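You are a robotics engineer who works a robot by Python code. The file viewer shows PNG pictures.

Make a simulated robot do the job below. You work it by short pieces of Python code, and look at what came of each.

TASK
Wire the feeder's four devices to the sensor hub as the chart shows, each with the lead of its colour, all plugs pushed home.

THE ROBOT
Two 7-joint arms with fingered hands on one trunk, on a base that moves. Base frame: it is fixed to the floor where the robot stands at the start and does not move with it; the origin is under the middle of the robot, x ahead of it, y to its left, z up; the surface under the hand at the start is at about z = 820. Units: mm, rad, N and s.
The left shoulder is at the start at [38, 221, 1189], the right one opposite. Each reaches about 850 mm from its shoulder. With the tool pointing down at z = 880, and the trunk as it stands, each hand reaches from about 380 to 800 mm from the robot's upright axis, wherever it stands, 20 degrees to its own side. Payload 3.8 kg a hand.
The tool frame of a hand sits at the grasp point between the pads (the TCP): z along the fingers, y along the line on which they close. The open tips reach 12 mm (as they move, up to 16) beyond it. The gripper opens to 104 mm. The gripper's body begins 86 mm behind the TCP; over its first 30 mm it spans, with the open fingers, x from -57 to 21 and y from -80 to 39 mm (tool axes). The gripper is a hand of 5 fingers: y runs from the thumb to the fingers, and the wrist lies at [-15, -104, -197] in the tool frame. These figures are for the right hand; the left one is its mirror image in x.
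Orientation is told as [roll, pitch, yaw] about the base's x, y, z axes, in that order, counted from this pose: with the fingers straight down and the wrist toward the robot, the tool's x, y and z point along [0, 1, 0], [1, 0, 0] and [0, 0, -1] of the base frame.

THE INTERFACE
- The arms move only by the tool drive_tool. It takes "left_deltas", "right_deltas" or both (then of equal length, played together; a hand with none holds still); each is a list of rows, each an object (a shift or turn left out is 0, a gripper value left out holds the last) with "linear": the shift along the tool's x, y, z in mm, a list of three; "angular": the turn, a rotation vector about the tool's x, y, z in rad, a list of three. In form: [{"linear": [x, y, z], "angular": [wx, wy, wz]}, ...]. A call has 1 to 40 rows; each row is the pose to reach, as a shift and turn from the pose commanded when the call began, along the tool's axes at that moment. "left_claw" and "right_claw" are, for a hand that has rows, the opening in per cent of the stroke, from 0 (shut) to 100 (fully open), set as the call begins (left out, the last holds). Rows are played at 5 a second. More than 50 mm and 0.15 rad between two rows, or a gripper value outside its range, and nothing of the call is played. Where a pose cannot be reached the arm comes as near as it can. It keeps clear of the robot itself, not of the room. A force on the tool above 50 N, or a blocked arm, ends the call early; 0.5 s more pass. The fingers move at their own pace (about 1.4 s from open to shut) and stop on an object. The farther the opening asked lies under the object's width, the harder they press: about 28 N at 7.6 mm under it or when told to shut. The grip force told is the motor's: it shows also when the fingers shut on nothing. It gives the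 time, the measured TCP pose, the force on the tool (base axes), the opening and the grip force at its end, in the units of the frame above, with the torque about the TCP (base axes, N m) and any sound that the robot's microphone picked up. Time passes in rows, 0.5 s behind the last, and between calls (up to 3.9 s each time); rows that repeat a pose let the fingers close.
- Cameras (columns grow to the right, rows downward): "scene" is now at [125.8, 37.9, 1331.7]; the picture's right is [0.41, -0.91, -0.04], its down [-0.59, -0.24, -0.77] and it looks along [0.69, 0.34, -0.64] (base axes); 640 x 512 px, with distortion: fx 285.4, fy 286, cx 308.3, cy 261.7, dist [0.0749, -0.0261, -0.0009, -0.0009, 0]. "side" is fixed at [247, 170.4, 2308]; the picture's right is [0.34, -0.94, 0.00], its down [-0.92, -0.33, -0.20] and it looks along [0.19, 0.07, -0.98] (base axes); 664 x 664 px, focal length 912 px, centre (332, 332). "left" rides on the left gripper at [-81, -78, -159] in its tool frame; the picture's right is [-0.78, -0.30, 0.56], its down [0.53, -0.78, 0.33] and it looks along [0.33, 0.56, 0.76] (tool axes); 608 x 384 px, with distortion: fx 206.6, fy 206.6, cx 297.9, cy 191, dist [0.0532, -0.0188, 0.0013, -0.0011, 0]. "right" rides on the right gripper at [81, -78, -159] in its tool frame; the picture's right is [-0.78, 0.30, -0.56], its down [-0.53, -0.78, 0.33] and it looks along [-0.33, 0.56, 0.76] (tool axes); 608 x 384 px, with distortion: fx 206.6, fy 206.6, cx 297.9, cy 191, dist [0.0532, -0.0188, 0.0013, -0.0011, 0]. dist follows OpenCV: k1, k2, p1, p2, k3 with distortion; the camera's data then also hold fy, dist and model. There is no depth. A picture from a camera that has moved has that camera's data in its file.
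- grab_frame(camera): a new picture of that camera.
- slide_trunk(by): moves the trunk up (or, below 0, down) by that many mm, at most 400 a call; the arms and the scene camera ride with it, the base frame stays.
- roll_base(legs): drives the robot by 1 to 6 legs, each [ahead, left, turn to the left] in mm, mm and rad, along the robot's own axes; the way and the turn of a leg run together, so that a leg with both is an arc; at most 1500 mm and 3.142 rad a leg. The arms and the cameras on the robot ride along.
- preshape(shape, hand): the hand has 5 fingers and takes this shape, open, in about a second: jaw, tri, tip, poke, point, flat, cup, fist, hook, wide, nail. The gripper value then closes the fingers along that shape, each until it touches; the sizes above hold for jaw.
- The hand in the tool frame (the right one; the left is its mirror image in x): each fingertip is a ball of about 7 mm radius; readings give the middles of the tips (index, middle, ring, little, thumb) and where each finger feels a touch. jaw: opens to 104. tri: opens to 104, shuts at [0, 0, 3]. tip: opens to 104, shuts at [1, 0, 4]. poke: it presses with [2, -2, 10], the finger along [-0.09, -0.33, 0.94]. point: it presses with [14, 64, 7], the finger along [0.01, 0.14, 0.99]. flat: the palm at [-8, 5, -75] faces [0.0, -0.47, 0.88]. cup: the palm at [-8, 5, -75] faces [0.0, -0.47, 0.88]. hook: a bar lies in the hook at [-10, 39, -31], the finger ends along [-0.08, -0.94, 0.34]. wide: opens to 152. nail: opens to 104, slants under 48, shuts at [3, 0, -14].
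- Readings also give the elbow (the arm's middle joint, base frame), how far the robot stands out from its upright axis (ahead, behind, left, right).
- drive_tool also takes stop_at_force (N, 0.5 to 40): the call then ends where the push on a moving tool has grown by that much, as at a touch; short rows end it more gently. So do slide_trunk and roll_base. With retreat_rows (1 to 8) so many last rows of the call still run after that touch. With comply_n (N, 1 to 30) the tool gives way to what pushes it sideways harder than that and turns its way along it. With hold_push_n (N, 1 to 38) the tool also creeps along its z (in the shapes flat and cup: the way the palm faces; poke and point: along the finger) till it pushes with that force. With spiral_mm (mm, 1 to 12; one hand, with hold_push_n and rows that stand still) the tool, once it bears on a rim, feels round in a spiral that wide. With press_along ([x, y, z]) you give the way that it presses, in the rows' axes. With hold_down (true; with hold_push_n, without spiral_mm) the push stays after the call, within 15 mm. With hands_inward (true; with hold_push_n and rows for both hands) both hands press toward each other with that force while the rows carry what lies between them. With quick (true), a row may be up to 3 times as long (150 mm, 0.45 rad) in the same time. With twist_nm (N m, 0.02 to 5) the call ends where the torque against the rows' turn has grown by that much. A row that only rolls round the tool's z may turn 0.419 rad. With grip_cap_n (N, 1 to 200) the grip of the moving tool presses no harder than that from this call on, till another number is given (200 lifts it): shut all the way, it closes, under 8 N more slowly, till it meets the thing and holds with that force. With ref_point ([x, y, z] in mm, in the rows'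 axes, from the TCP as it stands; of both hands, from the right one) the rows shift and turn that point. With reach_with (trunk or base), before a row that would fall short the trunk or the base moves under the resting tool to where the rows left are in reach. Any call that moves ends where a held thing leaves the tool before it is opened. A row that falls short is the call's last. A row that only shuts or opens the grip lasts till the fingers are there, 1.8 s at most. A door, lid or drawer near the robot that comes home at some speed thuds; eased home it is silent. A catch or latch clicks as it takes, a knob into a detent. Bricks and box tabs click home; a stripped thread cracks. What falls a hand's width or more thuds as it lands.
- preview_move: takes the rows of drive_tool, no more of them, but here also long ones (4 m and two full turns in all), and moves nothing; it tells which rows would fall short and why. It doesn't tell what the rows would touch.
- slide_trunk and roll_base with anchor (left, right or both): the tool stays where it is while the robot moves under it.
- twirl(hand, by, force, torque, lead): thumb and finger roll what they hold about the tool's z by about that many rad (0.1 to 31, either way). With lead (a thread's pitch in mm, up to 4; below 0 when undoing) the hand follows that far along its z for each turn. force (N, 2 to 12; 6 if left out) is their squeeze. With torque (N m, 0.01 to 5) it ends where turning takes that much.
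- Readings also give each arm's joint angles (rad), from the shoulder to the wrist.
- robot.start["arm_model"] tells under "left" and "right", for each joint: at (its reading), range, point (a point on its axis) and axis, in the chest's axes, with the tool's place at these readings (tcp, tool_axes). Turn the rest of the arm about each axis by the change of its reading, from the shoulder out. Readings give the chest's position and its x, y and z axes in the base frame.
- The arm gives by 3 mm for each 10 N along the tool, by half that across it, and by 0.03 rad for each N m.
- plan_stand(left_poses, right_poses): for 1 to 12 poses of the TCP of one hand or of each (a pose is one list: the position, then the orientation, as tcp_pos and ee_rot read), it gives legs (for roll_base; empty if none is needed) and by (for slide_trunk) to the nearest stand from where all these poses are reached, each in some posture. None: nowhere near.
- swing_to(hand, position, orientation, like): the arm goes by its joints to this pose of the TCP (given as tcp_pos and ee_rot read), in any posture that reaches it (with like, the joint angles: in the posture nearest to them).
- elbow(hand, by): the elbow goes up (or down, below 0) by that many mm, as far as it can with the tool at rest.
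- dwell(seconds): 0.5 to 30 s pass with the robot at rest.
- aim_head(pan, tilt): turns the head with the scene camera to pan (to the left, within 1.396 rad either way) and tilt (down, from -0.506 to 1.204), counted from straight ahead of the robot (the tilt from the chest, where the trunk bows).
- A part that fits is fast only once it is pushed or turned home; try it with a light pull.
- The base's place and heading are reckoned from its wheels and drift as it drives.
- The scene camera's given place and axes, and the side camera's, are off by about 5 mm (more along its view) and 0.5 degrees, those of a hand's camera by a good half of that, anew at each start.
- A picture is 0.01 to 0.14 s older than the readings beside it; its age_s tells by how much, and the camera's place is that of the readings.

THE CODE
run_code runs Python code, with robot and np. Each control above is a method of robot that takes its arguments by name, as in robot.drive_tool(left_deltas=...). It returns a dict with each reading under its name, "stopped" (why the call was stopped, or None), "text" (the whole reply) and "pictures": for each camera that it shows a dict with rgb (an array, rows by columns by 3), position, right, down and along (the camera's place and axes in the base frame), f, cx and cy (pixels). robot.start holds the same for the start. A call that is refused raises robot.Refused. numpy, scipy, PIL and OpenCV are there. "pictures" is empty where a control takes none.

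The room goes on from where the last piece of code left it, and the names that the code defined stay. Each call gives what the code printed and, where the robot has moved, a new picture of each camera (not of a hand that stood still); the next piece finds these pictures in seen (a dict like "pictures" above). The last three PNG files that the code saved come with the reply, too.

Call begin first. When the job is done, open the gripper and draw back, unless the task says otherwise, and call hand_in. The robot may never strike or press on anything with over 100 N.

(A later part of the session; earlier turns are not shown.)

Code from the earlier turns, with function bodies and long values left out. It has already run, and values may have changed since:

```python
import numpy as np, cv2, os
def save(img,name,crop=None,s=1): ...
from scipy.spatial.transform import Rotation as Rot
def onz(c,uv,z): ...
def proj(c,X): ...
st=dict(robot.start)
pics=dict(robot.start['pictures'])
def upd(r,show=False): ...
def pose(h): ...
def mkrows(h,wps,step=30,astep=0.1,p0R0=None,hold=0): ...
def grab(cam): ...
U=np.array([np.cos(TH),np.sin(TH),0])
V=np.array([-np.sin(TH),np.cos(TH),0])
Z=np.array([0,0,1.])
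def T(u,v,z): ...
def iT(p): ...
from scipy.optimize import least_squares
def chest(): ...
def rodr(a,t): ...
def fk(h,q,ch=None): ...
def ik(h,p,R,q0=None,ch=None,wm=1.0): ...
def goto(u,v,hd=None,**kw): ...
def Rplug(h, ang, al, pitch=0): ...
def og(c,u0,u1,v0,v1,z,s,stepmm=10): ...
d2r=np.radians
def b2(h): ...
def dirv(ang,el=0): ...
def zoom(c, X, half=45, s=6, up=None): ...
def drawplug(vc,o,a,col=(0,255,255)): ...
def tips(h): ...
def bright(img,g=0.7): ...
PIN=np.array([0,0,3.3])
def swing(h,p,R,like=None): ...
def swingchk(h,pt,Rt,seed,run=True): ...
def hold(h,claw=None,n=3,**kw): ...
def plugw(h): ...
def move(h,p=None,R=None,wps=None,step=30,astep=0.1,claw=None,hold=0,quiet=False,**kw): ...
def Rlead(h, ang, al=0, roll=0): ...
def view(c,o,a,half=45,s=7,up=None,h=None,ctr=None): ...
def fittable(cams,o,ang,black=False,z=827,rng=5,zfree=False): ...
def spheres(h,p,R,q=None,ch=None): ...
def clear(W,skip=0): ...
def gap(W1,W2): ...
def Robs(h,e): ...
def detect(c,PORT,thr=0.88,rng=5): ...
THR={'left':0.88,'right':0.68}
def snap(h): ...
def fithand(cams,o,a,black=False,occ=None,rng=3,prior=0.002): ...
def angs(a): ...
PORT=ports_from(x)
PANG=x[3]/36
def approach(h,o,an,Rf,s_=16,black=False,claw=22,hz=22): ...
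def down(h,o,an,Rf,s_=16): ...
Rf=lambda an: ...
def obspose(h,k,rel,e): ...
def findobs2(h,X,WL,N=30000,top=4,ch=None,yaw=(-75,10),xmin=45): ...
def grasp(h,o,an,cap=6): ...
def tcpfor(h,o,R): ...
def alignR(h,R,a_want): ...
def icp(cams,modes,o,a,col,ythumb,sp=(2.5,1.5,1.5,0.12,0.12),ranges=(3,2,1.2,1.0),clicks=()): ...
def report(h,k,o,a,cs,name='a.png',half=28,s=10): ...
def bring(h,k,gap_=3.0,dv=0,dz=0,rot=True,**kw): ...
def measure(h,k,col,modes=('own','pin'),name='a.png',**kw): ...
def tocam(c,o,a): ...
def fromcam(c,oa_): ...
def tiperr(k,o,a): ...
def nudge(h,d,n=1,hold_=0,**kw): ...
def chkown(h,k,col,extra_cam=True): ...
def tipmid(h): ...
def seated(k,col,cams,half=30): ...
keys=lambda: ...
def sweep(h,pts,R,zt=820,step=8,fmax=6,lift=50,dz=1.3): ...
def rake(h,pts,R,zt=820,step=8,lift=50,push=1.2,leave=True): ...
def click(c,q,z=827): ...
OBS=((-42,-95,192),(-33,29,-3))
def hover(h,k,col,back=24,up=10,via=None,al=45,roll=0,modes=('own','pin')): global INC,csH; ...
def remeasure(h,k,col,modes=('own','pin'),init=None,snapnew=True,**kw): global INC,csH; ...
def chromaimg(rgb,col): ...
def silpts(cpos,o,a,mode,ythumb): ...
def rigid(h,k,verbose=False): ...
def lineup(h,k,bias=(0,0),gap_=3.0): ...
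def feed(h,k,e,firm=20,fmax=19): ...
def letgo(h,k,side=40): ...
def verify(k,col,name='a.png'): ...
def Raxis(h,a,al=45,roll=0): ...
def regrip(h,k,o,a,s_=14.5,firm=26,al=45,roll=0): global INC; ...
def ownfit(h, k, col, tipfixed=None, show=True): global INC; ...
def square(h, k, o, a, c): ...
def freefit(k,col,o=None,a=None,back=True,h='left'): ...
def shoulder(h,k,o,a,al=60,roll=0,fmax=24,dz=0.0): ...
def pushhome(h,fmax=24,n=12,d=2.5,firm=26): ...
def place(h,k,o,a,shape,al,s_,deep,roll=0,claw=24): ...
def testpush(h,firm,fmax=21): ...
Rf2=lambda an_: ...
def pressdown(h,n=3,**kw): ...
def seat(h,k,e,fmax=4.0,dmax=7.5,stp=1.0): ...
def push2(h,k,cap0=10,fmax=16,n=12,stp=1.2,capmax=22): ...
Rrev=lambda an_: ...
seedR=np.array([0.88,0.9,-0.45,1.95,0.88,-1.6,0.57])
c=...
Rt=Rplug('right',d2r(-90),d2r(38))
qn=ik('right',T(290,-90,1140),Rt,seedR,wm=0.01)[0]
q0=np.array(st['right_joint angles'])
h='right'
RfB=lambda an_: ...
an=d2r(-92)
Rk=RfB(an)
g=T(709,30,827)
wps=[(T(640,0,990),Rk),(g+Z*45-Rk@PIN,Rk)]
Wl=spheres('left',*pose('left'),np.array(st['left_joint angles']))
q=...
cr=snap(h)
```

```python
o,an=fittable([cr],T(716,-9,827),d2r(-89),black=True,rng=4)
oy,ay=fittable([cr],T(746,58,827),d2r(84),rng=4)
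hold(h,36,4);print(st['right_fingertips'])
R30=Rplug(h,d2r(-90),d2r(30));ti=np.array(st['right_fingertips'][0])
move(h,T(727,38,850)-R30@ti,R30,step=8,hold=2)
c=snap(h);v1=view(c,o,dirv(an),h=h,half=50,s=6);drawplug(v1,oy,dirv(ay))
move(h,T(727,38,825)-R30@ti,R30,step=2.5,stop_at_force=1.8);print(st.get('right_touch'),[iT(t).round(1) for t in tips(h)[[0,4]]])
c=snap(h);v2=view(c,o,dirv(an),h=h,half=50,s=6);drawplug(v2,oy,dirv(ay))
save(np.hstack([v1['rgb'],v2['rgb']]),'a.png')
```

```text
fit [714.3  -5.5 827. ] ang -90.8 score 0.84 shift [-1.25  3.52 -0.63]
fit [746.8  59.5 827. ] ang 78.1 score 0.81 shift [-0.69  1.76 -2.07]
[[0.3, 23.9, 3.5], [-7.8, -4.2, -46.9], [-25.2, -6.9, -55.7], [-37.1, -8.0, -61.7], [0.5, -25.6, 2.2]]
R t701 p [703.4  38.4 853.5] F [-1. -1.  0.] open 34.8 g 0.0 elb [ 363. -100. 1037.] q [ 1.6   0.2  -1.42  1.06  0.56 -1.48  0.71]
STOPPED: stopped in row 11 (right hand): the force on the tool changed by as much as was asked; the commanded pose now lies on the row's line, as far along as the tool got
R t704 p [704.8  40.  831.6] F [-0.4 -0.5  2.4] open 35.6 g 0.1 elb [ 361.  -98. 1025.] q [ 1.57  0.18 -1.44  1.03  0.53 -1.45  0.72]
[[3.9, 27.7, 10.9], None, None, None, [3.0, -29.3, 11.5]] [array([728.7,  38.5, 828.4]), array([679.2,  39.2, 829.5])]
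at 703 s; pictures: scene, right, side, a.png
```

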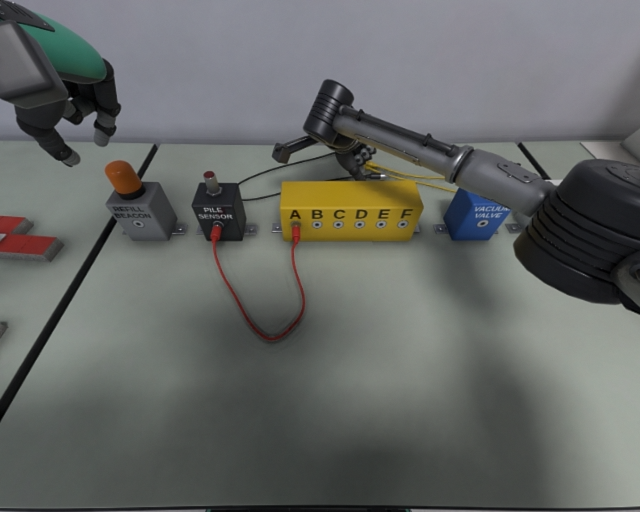

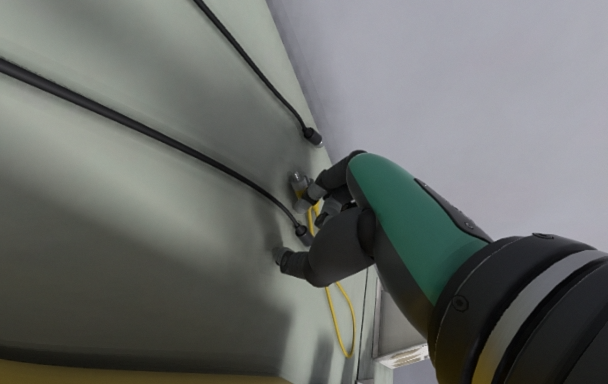

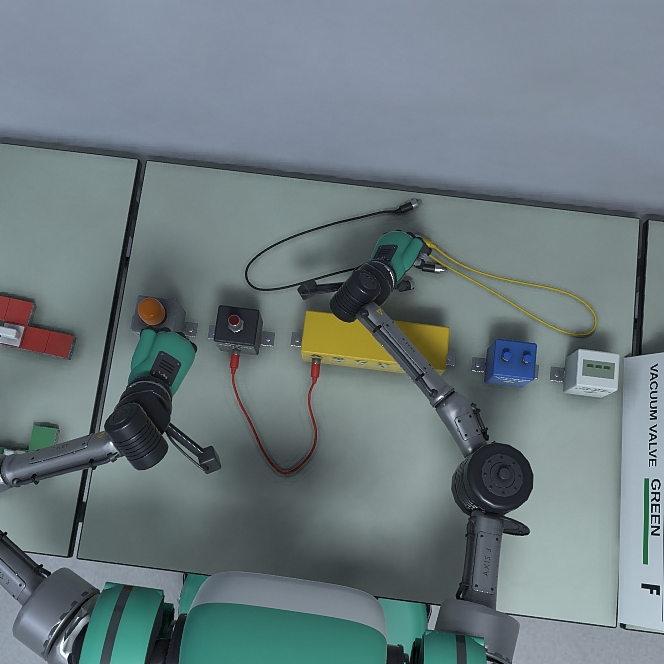

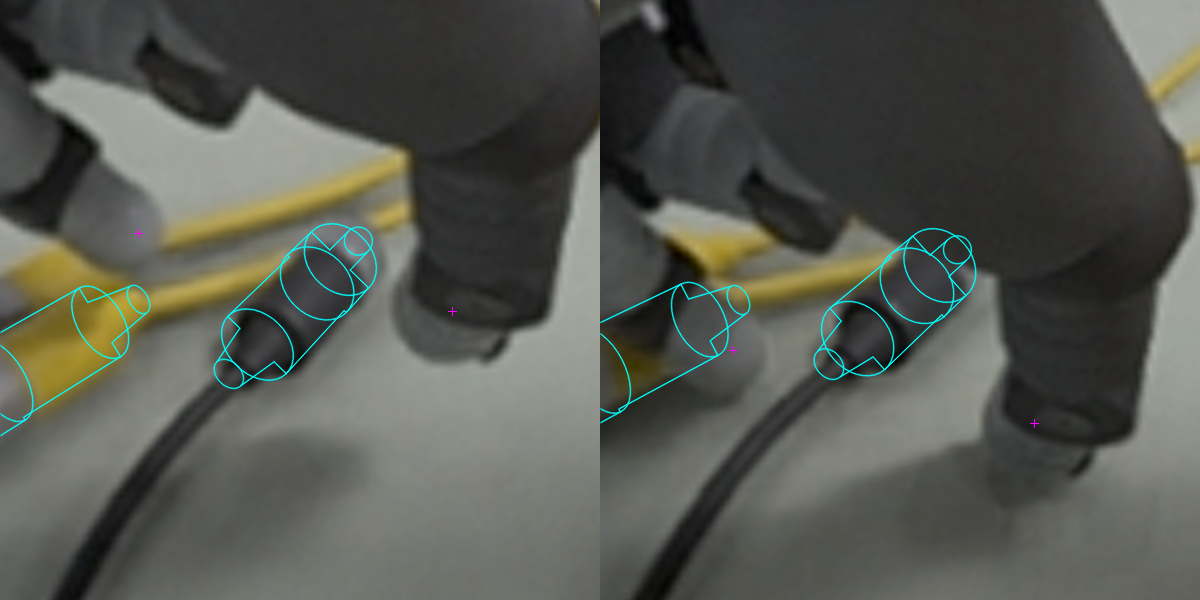

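```python
R42=Rplug(h,d2r(-91),d2r(42));ti=np.array(st['right_fingertips'][0])
move(h,wps=[(T(741,33,828.6)-R30@ti,R30),(T(745,11,828.4)-R42@ti,R42)],step=3,astep=0.03,stop_at_force=4);print(st.get('right_touch'),[iT(t).round(1) for t in tips(h)[[0,4]]])
c=snap(h);o,an=fittable([c],o,an,black=True,rng=2)
v1=view(c,o,dirv(an),h=h,half=50,s=6);save(v1['rgb'],'a.png')
```

```text
R t706 p [719.5  13.  832.9] F [ 0.4 -0.8  0.3] open 37.9 g 0.1 elb [ 360.  -65. 1030.] q [ 1.58  0.07 -1.51  0.81  0.46 -1.45  0.63]
[[0.8, 37.2, -17.7], None, None, None, None] [array([745.9,  10.3, 830.1]), array([692.6,  11.2, 831.2])]
fit [715.4  -7.  827. ] ang -90.6 score 0.82 shift [ 1.02 -1.51  0.08]
at 707 s; pictures: scene, right, side, a.png
```

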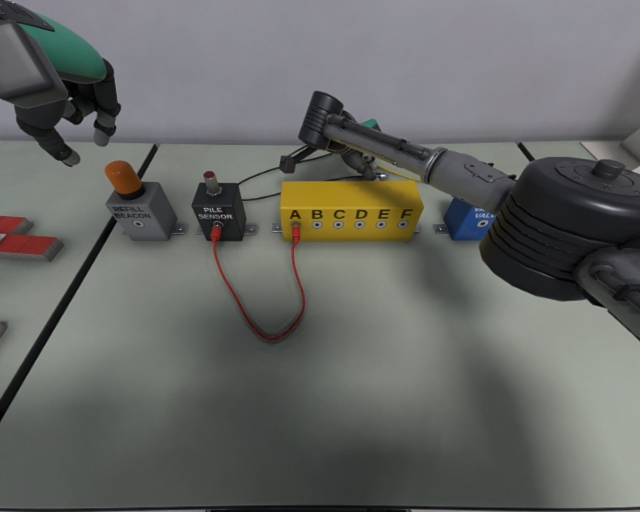

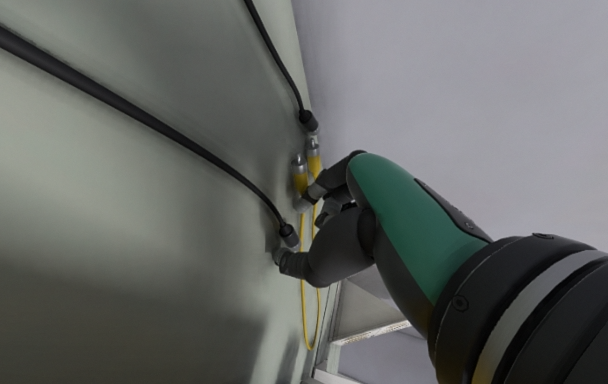

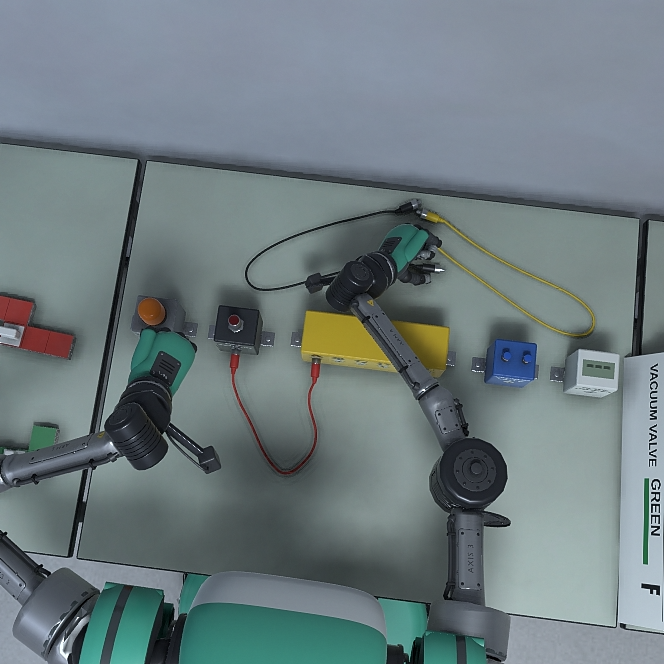

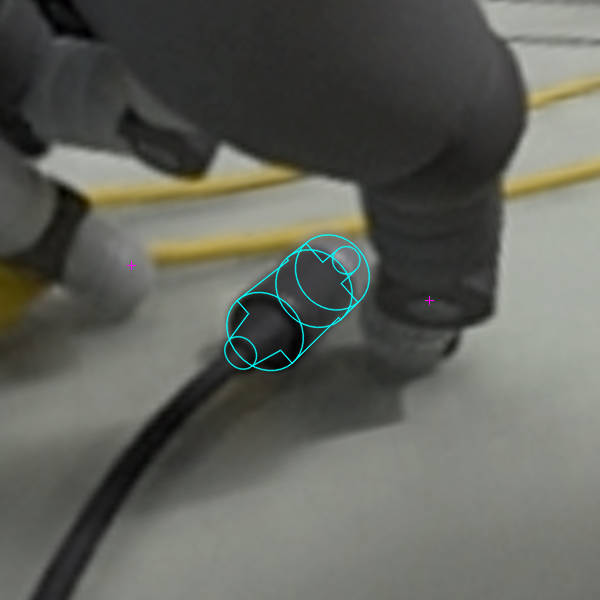

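```python
cp,cR=chest();print(iT(cp),st['robot x, y, heading'])
for du in (-90,-130):
    ch=(cp+U*du,cR)
    print('du',du)
    q=np.array(st['right_joint angles'])
    for (u,v,z,ps) in [(560+du,20,985,-65),(440,20,940,-30),(478,36,880,1),(510,36,868,1)]:
        R_=Rplug('right',d2r(ps),d2r(43));q,ep,er,mg=ik('right',T(u,v,z),R_,q,ch,wm=0.1);W=spheres('right',T(u,v,z),R_,q,ch);print(' R',q.round(2),round(ep,1),round(mg,2),clear(W,9),iT(fk('right',q,ch)[2][3]).round())
    q=np.array(st['left_joint angles']);pl,Rl=pose('left');pl=pl+U*du
    po,Ro=obspose('left','E',(-42,105,212),OBS[1])
    for t in (0.33,0.66,1):
        R_=Rl@Rot.from_rotvec(Rot.from_matrix(Rl.T@Ro).as_rotvec()*t).as_matrix();p_=pl+(po-pl)*t
        q,ep,er,mg=ik('left',p_,R_,q,ch,wm=0.1);Wl=spheres('left',p_,R_,q,ch);print(' L',iT(p_).round(),q.round(2),round(ep,1),round(mg,2),clear(Wl),gap(W,Wl))
```

```text
[  33.88  144.28 1095.  ] [-31.7, 140.0, 0.232]
du -90
 R [ 1.38  0.51 -1.    2.02  0.36 -1.91  0.24] 0.0 0.09 (109, 'table') [ 237. -196.  997.]
 R [ 1.17  0.92 -0.92  2.32  0.65 -1.31 -0.09] 0.0 0.2 (68, 'chart') [ 155. -294.  989.]
 R [ 1.09  1.   -0.94  2.04  1.2  -0.8  -0.93] 0.0 0.47 (57, 'hub') [ 134. -308.  986.]
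 R [ 1.12  0.92 -0.97  1.9   1.24 -0.78 -1.02] 0.0 0.61 (23, 'hub') [ 150. -294.  980.]
 L [393. 324. 994.] [ 1.72  0.88 -1.15  2.12  1.14 -1.87  0.91] 0.0 0.14 (134, 'stem') 226
 L [413. 265. 950.] [ 1.71  0.66 -1.24  1.86  1.21 -1.89  1.27] 0.0 0.11 (87, 'pile') 155
 L [434. 204. 905.] [ 1.69  0.48 -1.34  1.57  1.35 -1.81  1.58] 0.0 0.2 (48, 'hub') 112
du -130
 R [ 1.38  0.51 -1.    2.02  0.36 -1.91  0.24] 0.0 0.09 (109, 'table') [ 197. -196.  997.]
 R [ 1.18  0.84 -0.89  2.17  0.66 -1.28 -0.19] 0.0 0.35 (85, 'chart') [ 129. -278.  981.]
 R [ 1.12  0.89 -0.92  1.87  1.25 -0.83 -1.04] 0.0 0.64 (57, 'hub') [ 116. -288.  976.]
 R [ 1.16  0.81 -0.96  1.72  1.29 -0.81 -1.14] 0.0 0.79 (23, 'hub') [ 132. -272.  974.]
 L [366. 324. 994.] [ 1.65  0.84 -1.07  2.07  1.08 -1.89  0.86] 0.0 0.11 (157, 'stem') 238
 L [400. 265. 950.] [ 1.66  0.6  -1.19  1.74  1.13 -1.9   1.18] 0.0 0.1 (98, 'pile') 157
 L [434. 204. 905.] [ 1.65  0.38 -1.25  1.36  1.24 -1.83  1.44] 0.0 0.17 (48, 'hub') 112
at 707 s; pictures: none, as the robot has not moved
```

```python
g=o-dirv(an)*16.5
hold(h,24,1)
move(h,g+Z*2.0-R42@PIN,R42,step=3,quiet=True,hold=1)
pressdown(h,3);grasp(h,o,an,6);print(' tips',[iT(t).round(1) for t in tips(h)[[0,4]]])
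p,R=pose(h)
move(h,wps=[(p+Z*8,None),(p+Z*40-U*3+V*4,None)],step=8)
c=snap(h);save(view(c,*plugw(h),h=h,half=36,s=8)['rgb'],'a.png')
```

```text
R t711 p [717.1  12.2 831. ] F [ 0.6 -0.   3.8] open 24.5 g 0.1 elb [ 360.  -69. 1027.] q [ 1.58  0.09 -1.51  0.86  0.45 -1.46  0.64]
 tips [array([736.1,  10.2, 828.3]), array([695.9,   9.7, 829.8])]
grasp s=16.8 open 2.9 g 5.8 [[1.4, 9.5, 8.7], None, None, None, [0.4, -6.1, 3.9]]
 tips [array([729.2,   8.9, 828.5]), array([705. ,  10.7, 831.1])]
R t715 p [713.7  16.5 870.1] F [-0.5 -0.2 -0.3] open 1.7 g 2.3 elb [ 362.  -80. 1040.] q [ 1.63  0.11 -1.48  0.93  0.46 -1.54  0.61]
at 715 s; pictures: scene, right, side, a.png
```

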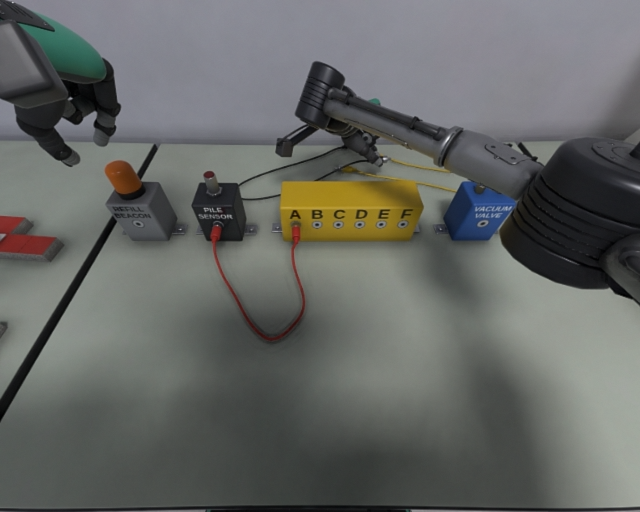

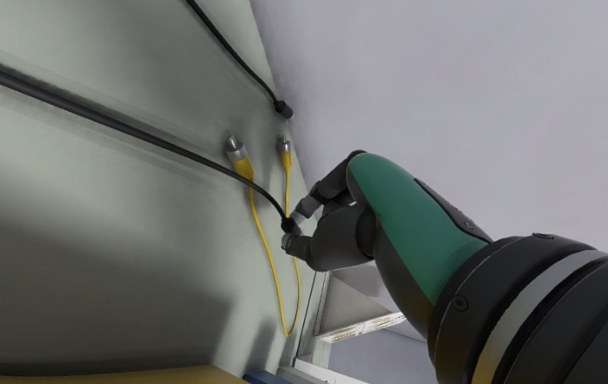

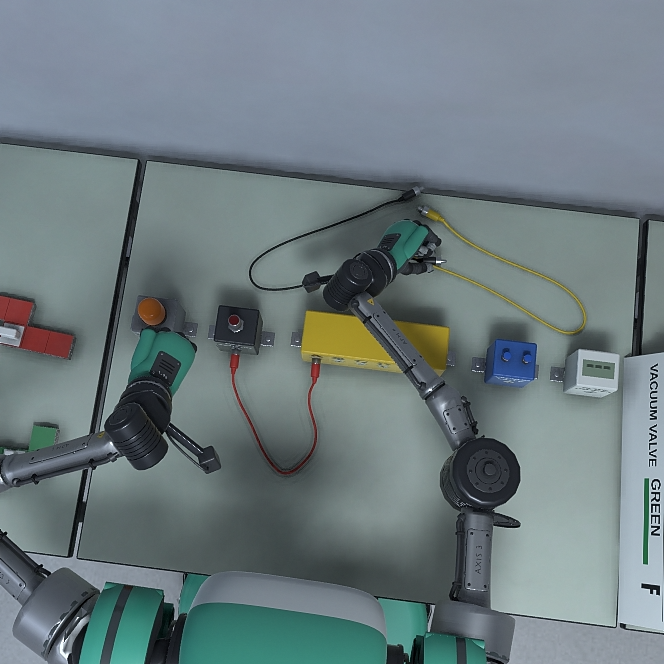

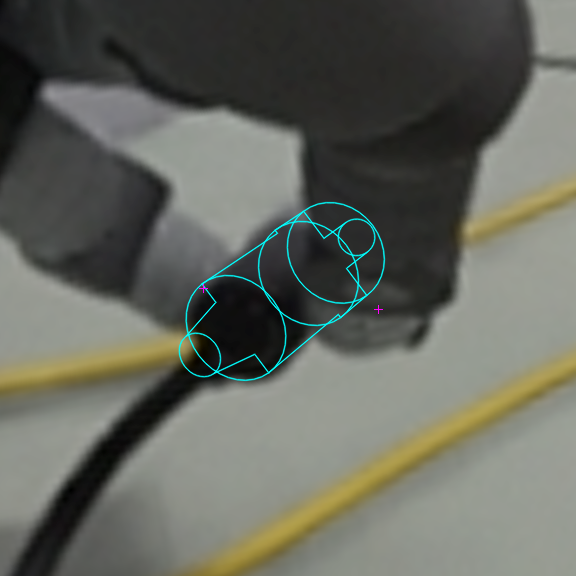

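```python
hold(h,0,2,grip_cap_n=9);b2(h)
move(h,wps=[(T(695,20,950),R42),(T(640,20,975),Rplug(h,d2r(-80),d2r(43))),(T(570,20,975),Rplug(h,d2r(-65),d2r(43)))],step=18,astep=0.08)
goto(-120,143);b2(h)
```

```text
R t721 p [714.1  16.4 870.3] F [ 0.4  0.5 -1. ] open 0.2 g 4.1 elb [ 362.  -80. 1040.] q [ 1.63  0.11 -1.48  0.92  0.46 -1.53  0.6 ]
R t724 p [569.3  20.  973.4] F [ 0.4 -0.8 -0.4] open 0.2 g 4.6 elb [ 330. -223. 1070.] q [ 1.7   0.62 -1.36  2.    0.61 -1.75  0.48]
  > right_touch: [[0.9, 7.0, 6.3], -, -, -, [-0.5, -7.2, 4.9]]
  > stops so far: 1
base [-119.86  144.83    0.  ] 0.234
R t726 p [448.2  22.1 974.8] F [ 0.3  0.4 -0.3] open 0.2 g 3.6 elb [ 210. -222. 1071.] q [ 1.7   0.62 -1.36  1.99  0.61 -1.75  0.48]
at 726 s; pictures: scene, right, left, side
```

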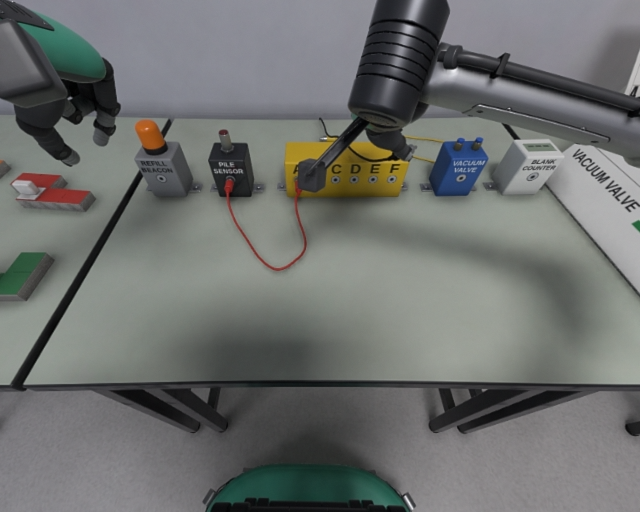

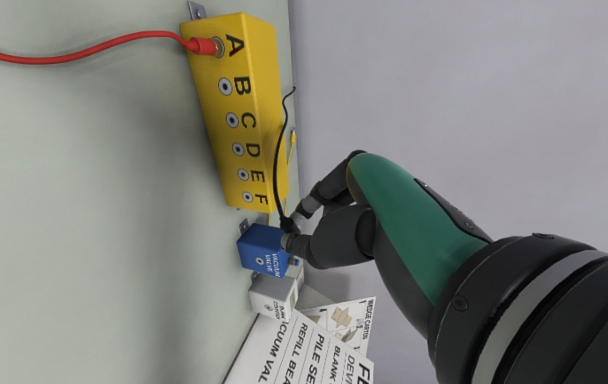

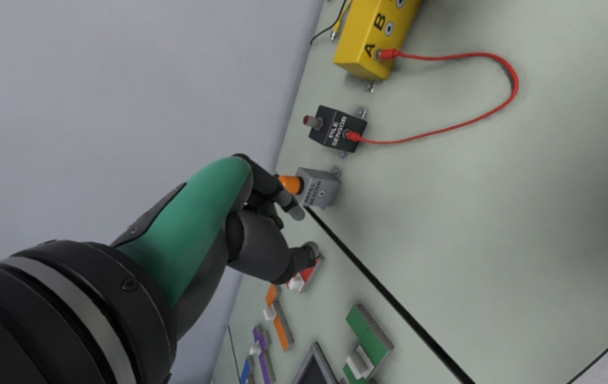

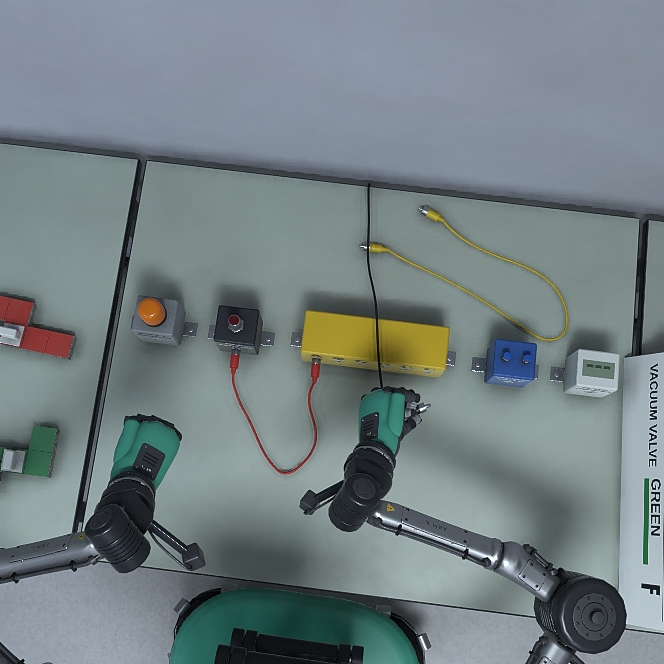

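```python
pics.update(seen)
print({k:v for k,v in st.items() if k.startswith('right')})
c=dict(pics['right']);c['h']='right'
save(view(c,*plugw(h),h=h,half=36,s=8)['rgb'],'a.png')
save(np.hstack([bright(zoom(pics[k],plugw(h)[0],45,7)['rgb'],0.7) for k in ('scene','side')]),'b.png')
```

```text
{'right_tcp_pos': [432.0, 121.3, 974.8], 'right_ee_rot': [-0.752, 0.0, 0.663], 'right_wrist_force': [0.2, 0.5, -0.3], 'right_moment': [0.01, 0.0, -0.05], 'right_opening': 0.2, 'right_gripper_force': 3.6, 'right_shape': 'tip', 'right_fingertips': [[0.7, 10.8, 5.0], [-8.4, -3.7, -56.2], [-24.6, -5.8, -64.8], [-36.1, -8.3, -69.5], [0.1, -12.0, 4.5]], 'right_joint angles': [1.703, 0.621, -1.36, 1.991, 0.614, -1.752, 0.485], 'right_elbow': [253.7, -169.5, 1071.3], "right joints allow a turn about the tool's z of": [2.269, -2.793], 'right_mean force': [0.27, -0.32, -0.2], 'right_touch': [[0.9, 7.0, 6.3], None, None, None, [-0.5, -7.2, 4.9]], 'right hand out of reach, approached as far as the arm can': 'row 1 (row 1: joint 3, 5 at its end (1 is at the shoulder); short by 6.0 mm and 0.052 rad)'}
at 726 s; pictures: a.png, b.png
```

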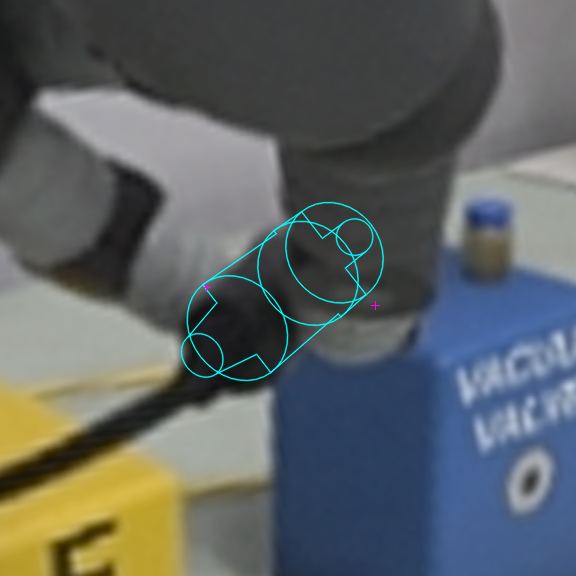

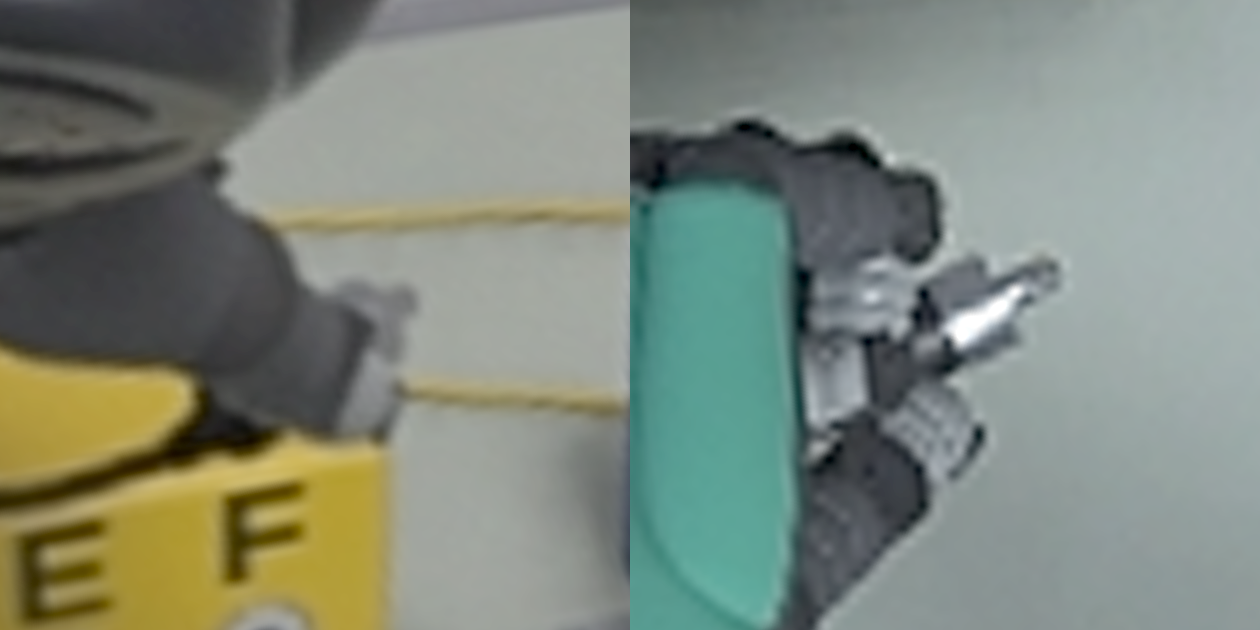

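```python
def relock(cams,rng=11,thr=(0.75,0.6),apply=True):
    global PANG
    obs=[]
    for c in cams:
        d=detect(c,{k:PORT[k] for k in keys()},thr[0] if c['h']=='left' else thr[1],rng)
        print(c['h'],{k:((d[k][0]-proj(c,PORT[k])).round(1).tolist(),round(d[k][1],2)) for k in d})
        obs+=[(c,k,d[k][0]) for k in d]
    ctr=np.mean([PORT[k] for _,k,_ in obs],0)
    def tf(x,X): return ctr+rodr(Z,x[3]/1000)@(X-ctr)+T(*x[:3])
    f=lambda x:np.r_[np.concatenate([(proj(c,tf(x,PORT[k]))-q)/0.4 for c,k,q in obs]),x[:2]/15,x[2]/0.7,x[3]/5]
    s=least_squares(f,np.zeros(4),loss='soft_l1');print('shift',s.x.round(2),'res',(s.fun[:-4]*0.4).round(1))
    if apply:
        for k in PORT: PORT[k]=tf(s.x,PORT[k])
        PANG+=s.x[3]/1000
    return s.x
cr=snap('right');cl=snap('left')
x=relock([cr,cl],apply=False)
```

```text
right {'B': ([-2.4, -5.9], np.float64(0.87)), 'C': ([-2.1, -5.0], np.float64(0.85)), 'D': ([-1.8, -4.4], np.float64(0.91)), 'E': ([-1.6, -3.8], np.float64(0.88)), 'F': ([-1.4, -3.4], np.float64(0.9)), 'valve': ([-1.0, -3.0], np.float64(0.93))}
left {}
shift [-0.82  6.11 -0.76  3.53] res [ 0.  -0.   0.  -0.1  0.  -0.   0.1 -0.   0.  -0.   0.1  0.4]
at 731 s; pictures: none, as the robot has not moved
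```

```python
def applyshift(x,ctr):
    global PANG
    for k in PORT: PORT[k]=ctr+rodr(Z,x[3]/1000)@(PORT[k]-ctr)+T(*x[:3])
    PANG+=x[3]/1000
applyshift(x,PORT['E'].copy());THR['left']=0.84
def move2(wl,wr,step=15,astep=0.08,hold=1,**kw):
    rl=mkrows('left',wl,step*2,0.13,hold=0);rr=mkrows('right',wr,step,astep,hold=0);n=max(len(rl),len(rr))+hold
    rl+=[rl[-1]]*(n-len(rl));rr+=[rr[-1]]*(n-len(rr));assert n<=40,n
    r=upd(robot.drive_tool(left_deltas=rl,right_deltas=rr,**kw))
    for l in r['text'].split('\n'):
        if 'out of reach' in l or 'heard' in l: print('  !',l)
    b2('left');b2('right');return r
po,Ro=obspose('left','E',(-40,105,212),OBS[1])
Rk=alignR(h,Rplug(h,PANG,d2r(45)),dirv(PANG))
wr=[(T(435,25,935),Rplug(h,d2r(-35),d2r(44))),(tcpfor(h,PORT['E']-U*52+Z*18,Rk),Rk),(tcpfor(h,PORT['E']-U*36+Z*10,Rk),Rk)]
r=move2([(po+Z*50-U*30,Ro),(po,Ro)],wr,step=12)
if not r['stopped']: err=remeasure(h,'E','black')
```

```text
! heard: thud
L t735 p [438.  210.3 901.8] F [ 0.1 -0.3 -0.5] open 24.2 g 0.0 elb [ 226.  467. 1097.] q [ 1.81  0.45 -1.5   1.41  1.45 -1.69  1.49]
R t735 p [474.8  31.9 876.8] F [ 0.6 -0.4 -0.5] open 0.2 g 8.7 elb [ 127. -312. 1049.] q [ 1.55  1.03 -1.45  1.92  1.39 -0.6  -0.93]
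right lock F [-0.1  0.8 -0. ] [0.2 0.1 0.6] res 0.01
left no sockets seen
icp shift [1.01 0.27 2.94] [-2.5 -8.9] tip sd(v,z) [0.82 0.66] med res 0.06
icp shift [-0.03 -0.2   0.11] [-0.7  0.2] tip sd(v,z) [0.71 0.57] med res 0.06
TIP rel port (along,left,up) [-24.5   -1.78   7.84] axis [-3.2 -8.4] inhand [-13.4  -0.5  15.8] open 0.2 g 8.7
at 737 s; pictures: scene, right, left, side, a.png
```

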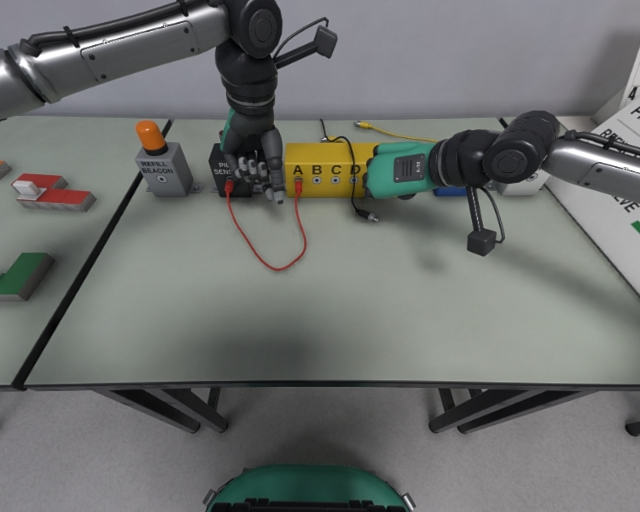

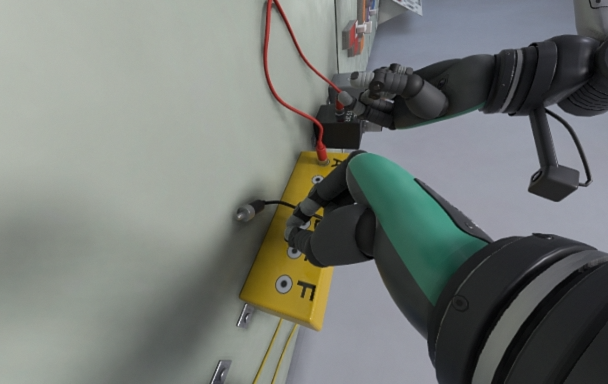

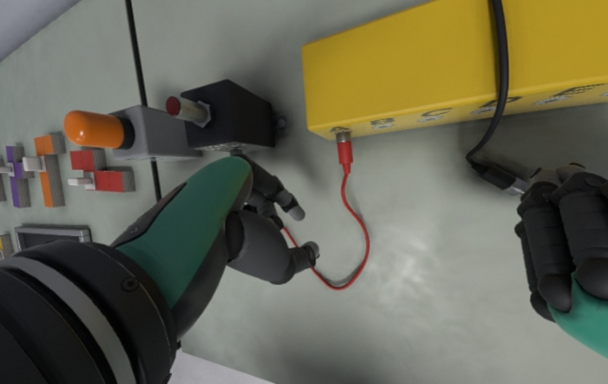

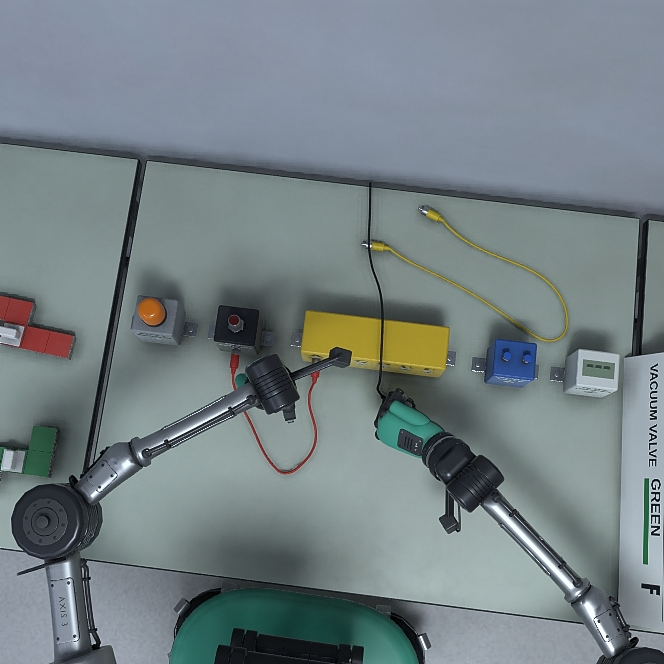

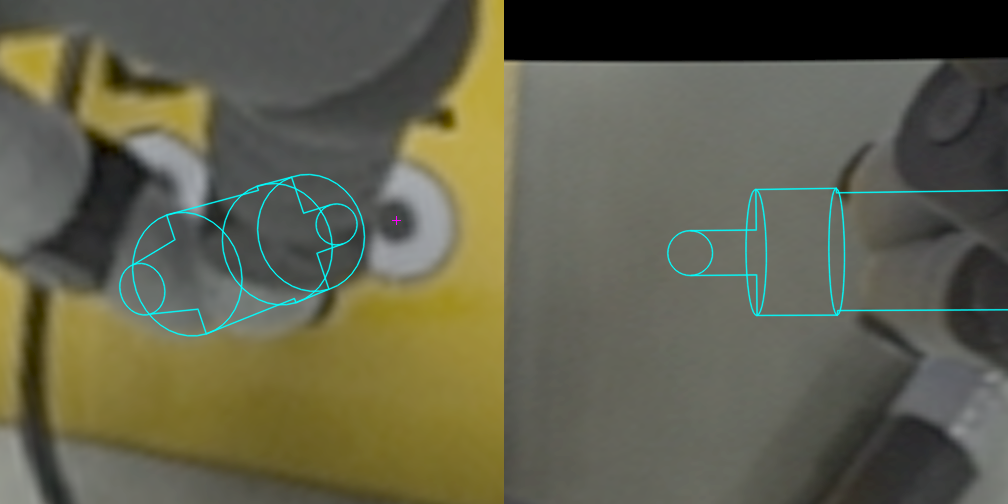

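```python
pics.update(seen);cl0=dict(pics['left'])
p,R=pose('right')
move('right',wps=[(p+Z*40-U*20-V*20,None),(T(400,-40,930),Rplug('right',d2r(-90),0))],step=20,claw=50)
r=upd(robot.preshape(shape='nail',hand='right'))
out=[]
for cl_ in (50,35,22,12,0):
    hold('right',cl_,3,grip_cap_n=8);print(cl_,st['right_opening'],st['right_fingertips'])
    c=grab('scene');c2=snap('right')
    out.append(np.vstack([bright(zoom(c,pose('right')[0]+Z*20,60,3)['rgb'],0.65),bright(zoom(c2,pose('right')[0]+Z*20,60,3)['rgb'],0.65)]))
save(np.hstack(out),'a.png')
cl=snap('left')
save(np.hstack([og(cl0,430,540,0,120,827,5,20),og(cl,430,540,0,120,827,5,20)]),'b.png')
```

```text
R t742 p [400.3 -41.  931.4] F [ 0.2 -0.1  0.6] open 52.3 g 0.1 elb [ 115. -324. 1071.] q [ 1.63  1.1  -1.27  2.16  1.05 -1.42  1.06]
50 52.8 [[1.4, 31.6, -10.8], [-9.7, -3.9, -47.1], [-25.2, -6.9, -55.6], [-36.6, -7.8, -62.3], [-0.1, -32.7, -11.2]]
35 37.4 [[2.8, 24.7, -14.2], [-9.7, -3.9, -47.1], [-25.5, -6.8, -54.4], [-36.6, -7.8, -62.3], [2.2, -25.6, -14.3]]
22 23.2 [[1.9, 17.2, -13.6], [-9.7, -3.9, -47.1], [-25.2, -7.8, -56.0], [-36.6, -7.8, -62.3], [2.6, -19.8, -15.3]]
12 13.4 [[3.3, 13.1, -14.0], [-9.7, -3.9, -47.1], [-24.9, -7.1, -54.9], [-36.6, -7.8, -62.3], [3.2, -15.0, -14.9]]
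0 0.0 [[3.8, 3.2, -14.0], [-8.2, -3.5, -51.5], [-25.3, -6.1, -60.6], [-35.4, -6.7, -66.1], [1.4, -6.9, -15.4]]
at 752 s; pictures: scene, right, side, a.png, b.png
```

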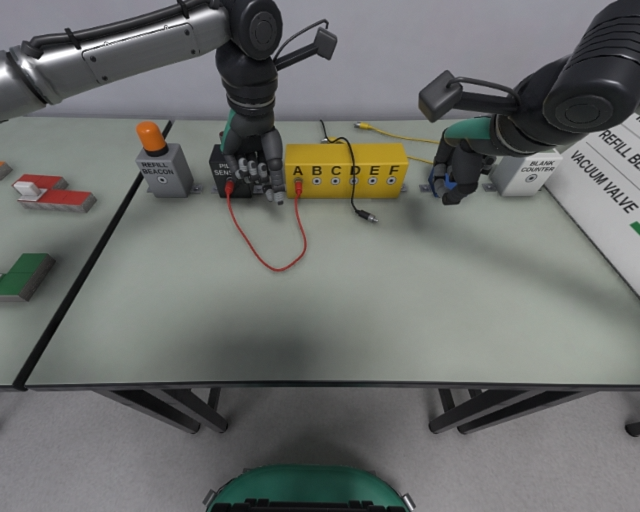

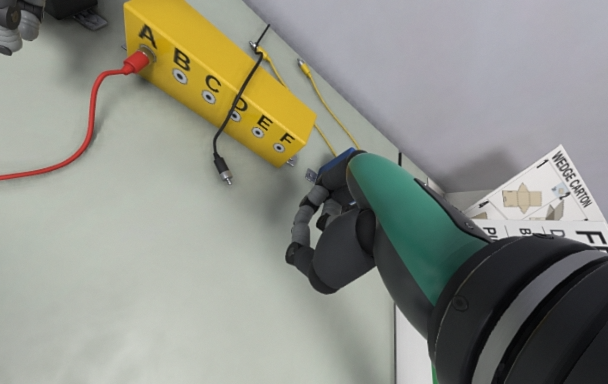

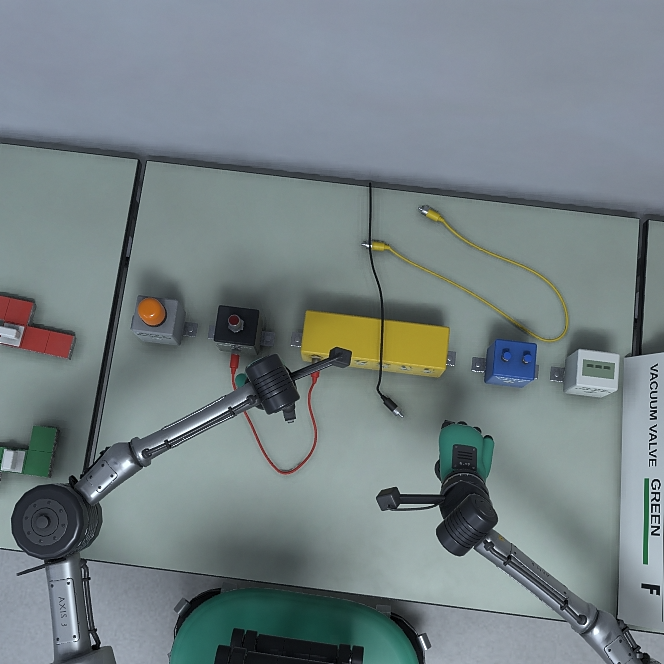

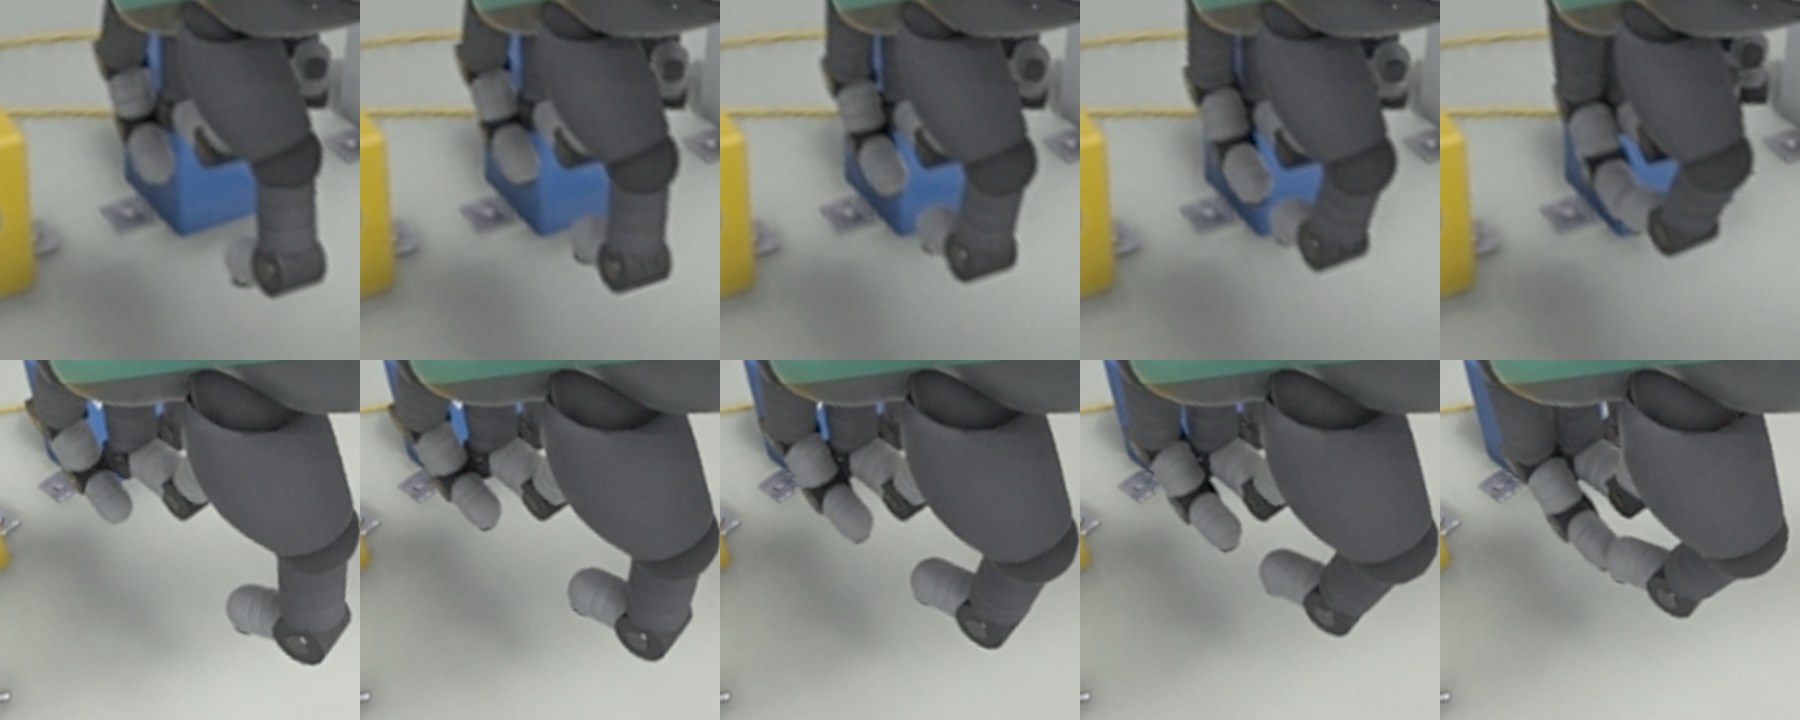

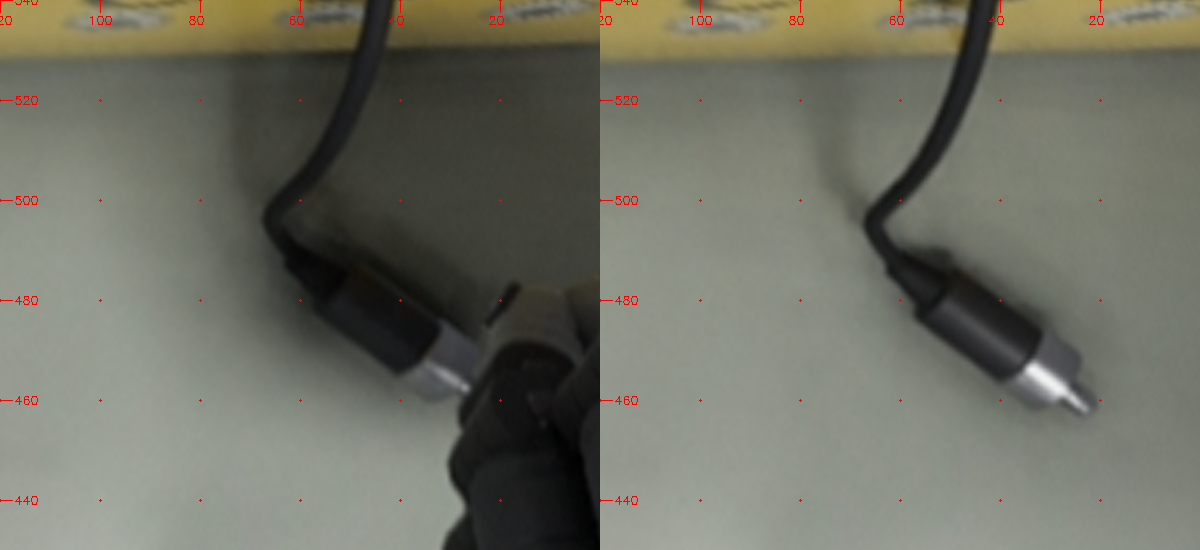

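```python
oB,aB=fittable([cl,snap('right')],T(464,28,827),d2r(-123),black=True,rng=3)
NP=np.array([2.8,0,-14.3])
def npin(h): return NP*[1 if h=='right' else -1,1,1]
cp,cR=chest();ch=(cp+U*120,cR)
RL=Rlead('left',aB);pL=oB-dirv(aB)*17-RL@npin('left')
qL,ep,er,mg=ik('left',pL,RL,None,ch,wm=0.1);WL=spheres('left',pL,RL,qL,ch);print('L',qL.round(2),round(ep,1),round(mg,2),clear(WL,9),iT(fk('left',qL,ch)[2][3]).round())
q=np.array(st['right_joint angles'])
for (u,v,z,ps,al) in [(560,-40,1020,-20,20),(665,105,930,0,20),(665,105,830,0,15),(740,110,950,0,35),(780,115,1040,0,50),(770,115,1100,0,55),(600,40,1190,0,50),(450,-60,1180,0,40)]:
    R_=Rplug('right',d2r(ps),d2r(al));p_=T(u,v,z)-R_@NP;q,ep,er,mg=ik('right',p_,R_,q,ch,wm=0.1);W=spheres('right',p_,R_,q,ch);print(' R',q.round(2),round(ep,1),round(mg,2),clear(W,9),gap(W,WL),iT(fk('right',q,ch)[2][3]).round())
cs=grab('scene');cside=grab('side')
save(np.hstack([bright(zoom(c_,T(690,100,850),130,3)['rgb'],0.7) for c_ in (cs,cl)]),'a.png')
```

```text
fit [465.4  30.7 827. ] ang -127.0 score 0.80 shift [ 2.23  2.07 -1.39]
L [ 1.48  0.37 -1.5   1.86  0.79 -1.19  0.91] 0.0 0.65 (-6, 'hub') [ 341.  445. 1004.]
 R [ 1.76  1.07 -1.22  1.84  1.66 -1.17 -0.56] 0.0 0.68 (94, 'chart') 115 [ 240. -320. 1093.]
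 R [ 1.62  0.45 -1.22  1.16  1.67 -1.12 -1.06] 0.0 0.85 (77, 'hub') 81 [ 348. -178. 1053.]
 R [ 1.46  0.37 -1.2   1.01  1.64 -1.08 -1.18] 0.0 0.77 (25, 'hub') 27 [ 346. -157. 1008.]
 R [ 1.59  0.29 -1.06  0.92  1.48 -1.01 -1.31] 0.0 0.69 (75, 'wall') 81 [ 359. -135. 1046.]
 R [ 1.69  0.24 -1.    0.84  1.41 -0.91 -1.42] 0.0 0.64 (51, 'wall') 81 [ 364. -120. 1076.]
 R [ 1.73  0.27 -0.96  0.95  1.34 -0.93 -1.36] 0.0 0.67 (67, 'wall') 97 [ 363. -131. 1090.]
 R [ 1.8   0.74 -0.89  1.67  1.49 -1.24 -0.94] 0.0 0.76 (158, 'chart') 202 [ 306. -256. 1110.]
 R [ 1.75  1.24 -0.72  2.04  1.93 -1.38 -0.86] 0.0 0.47 (77, 'chart') 179 [ 191. -347. 1106.]
at 752 s; pictures: a.png
```

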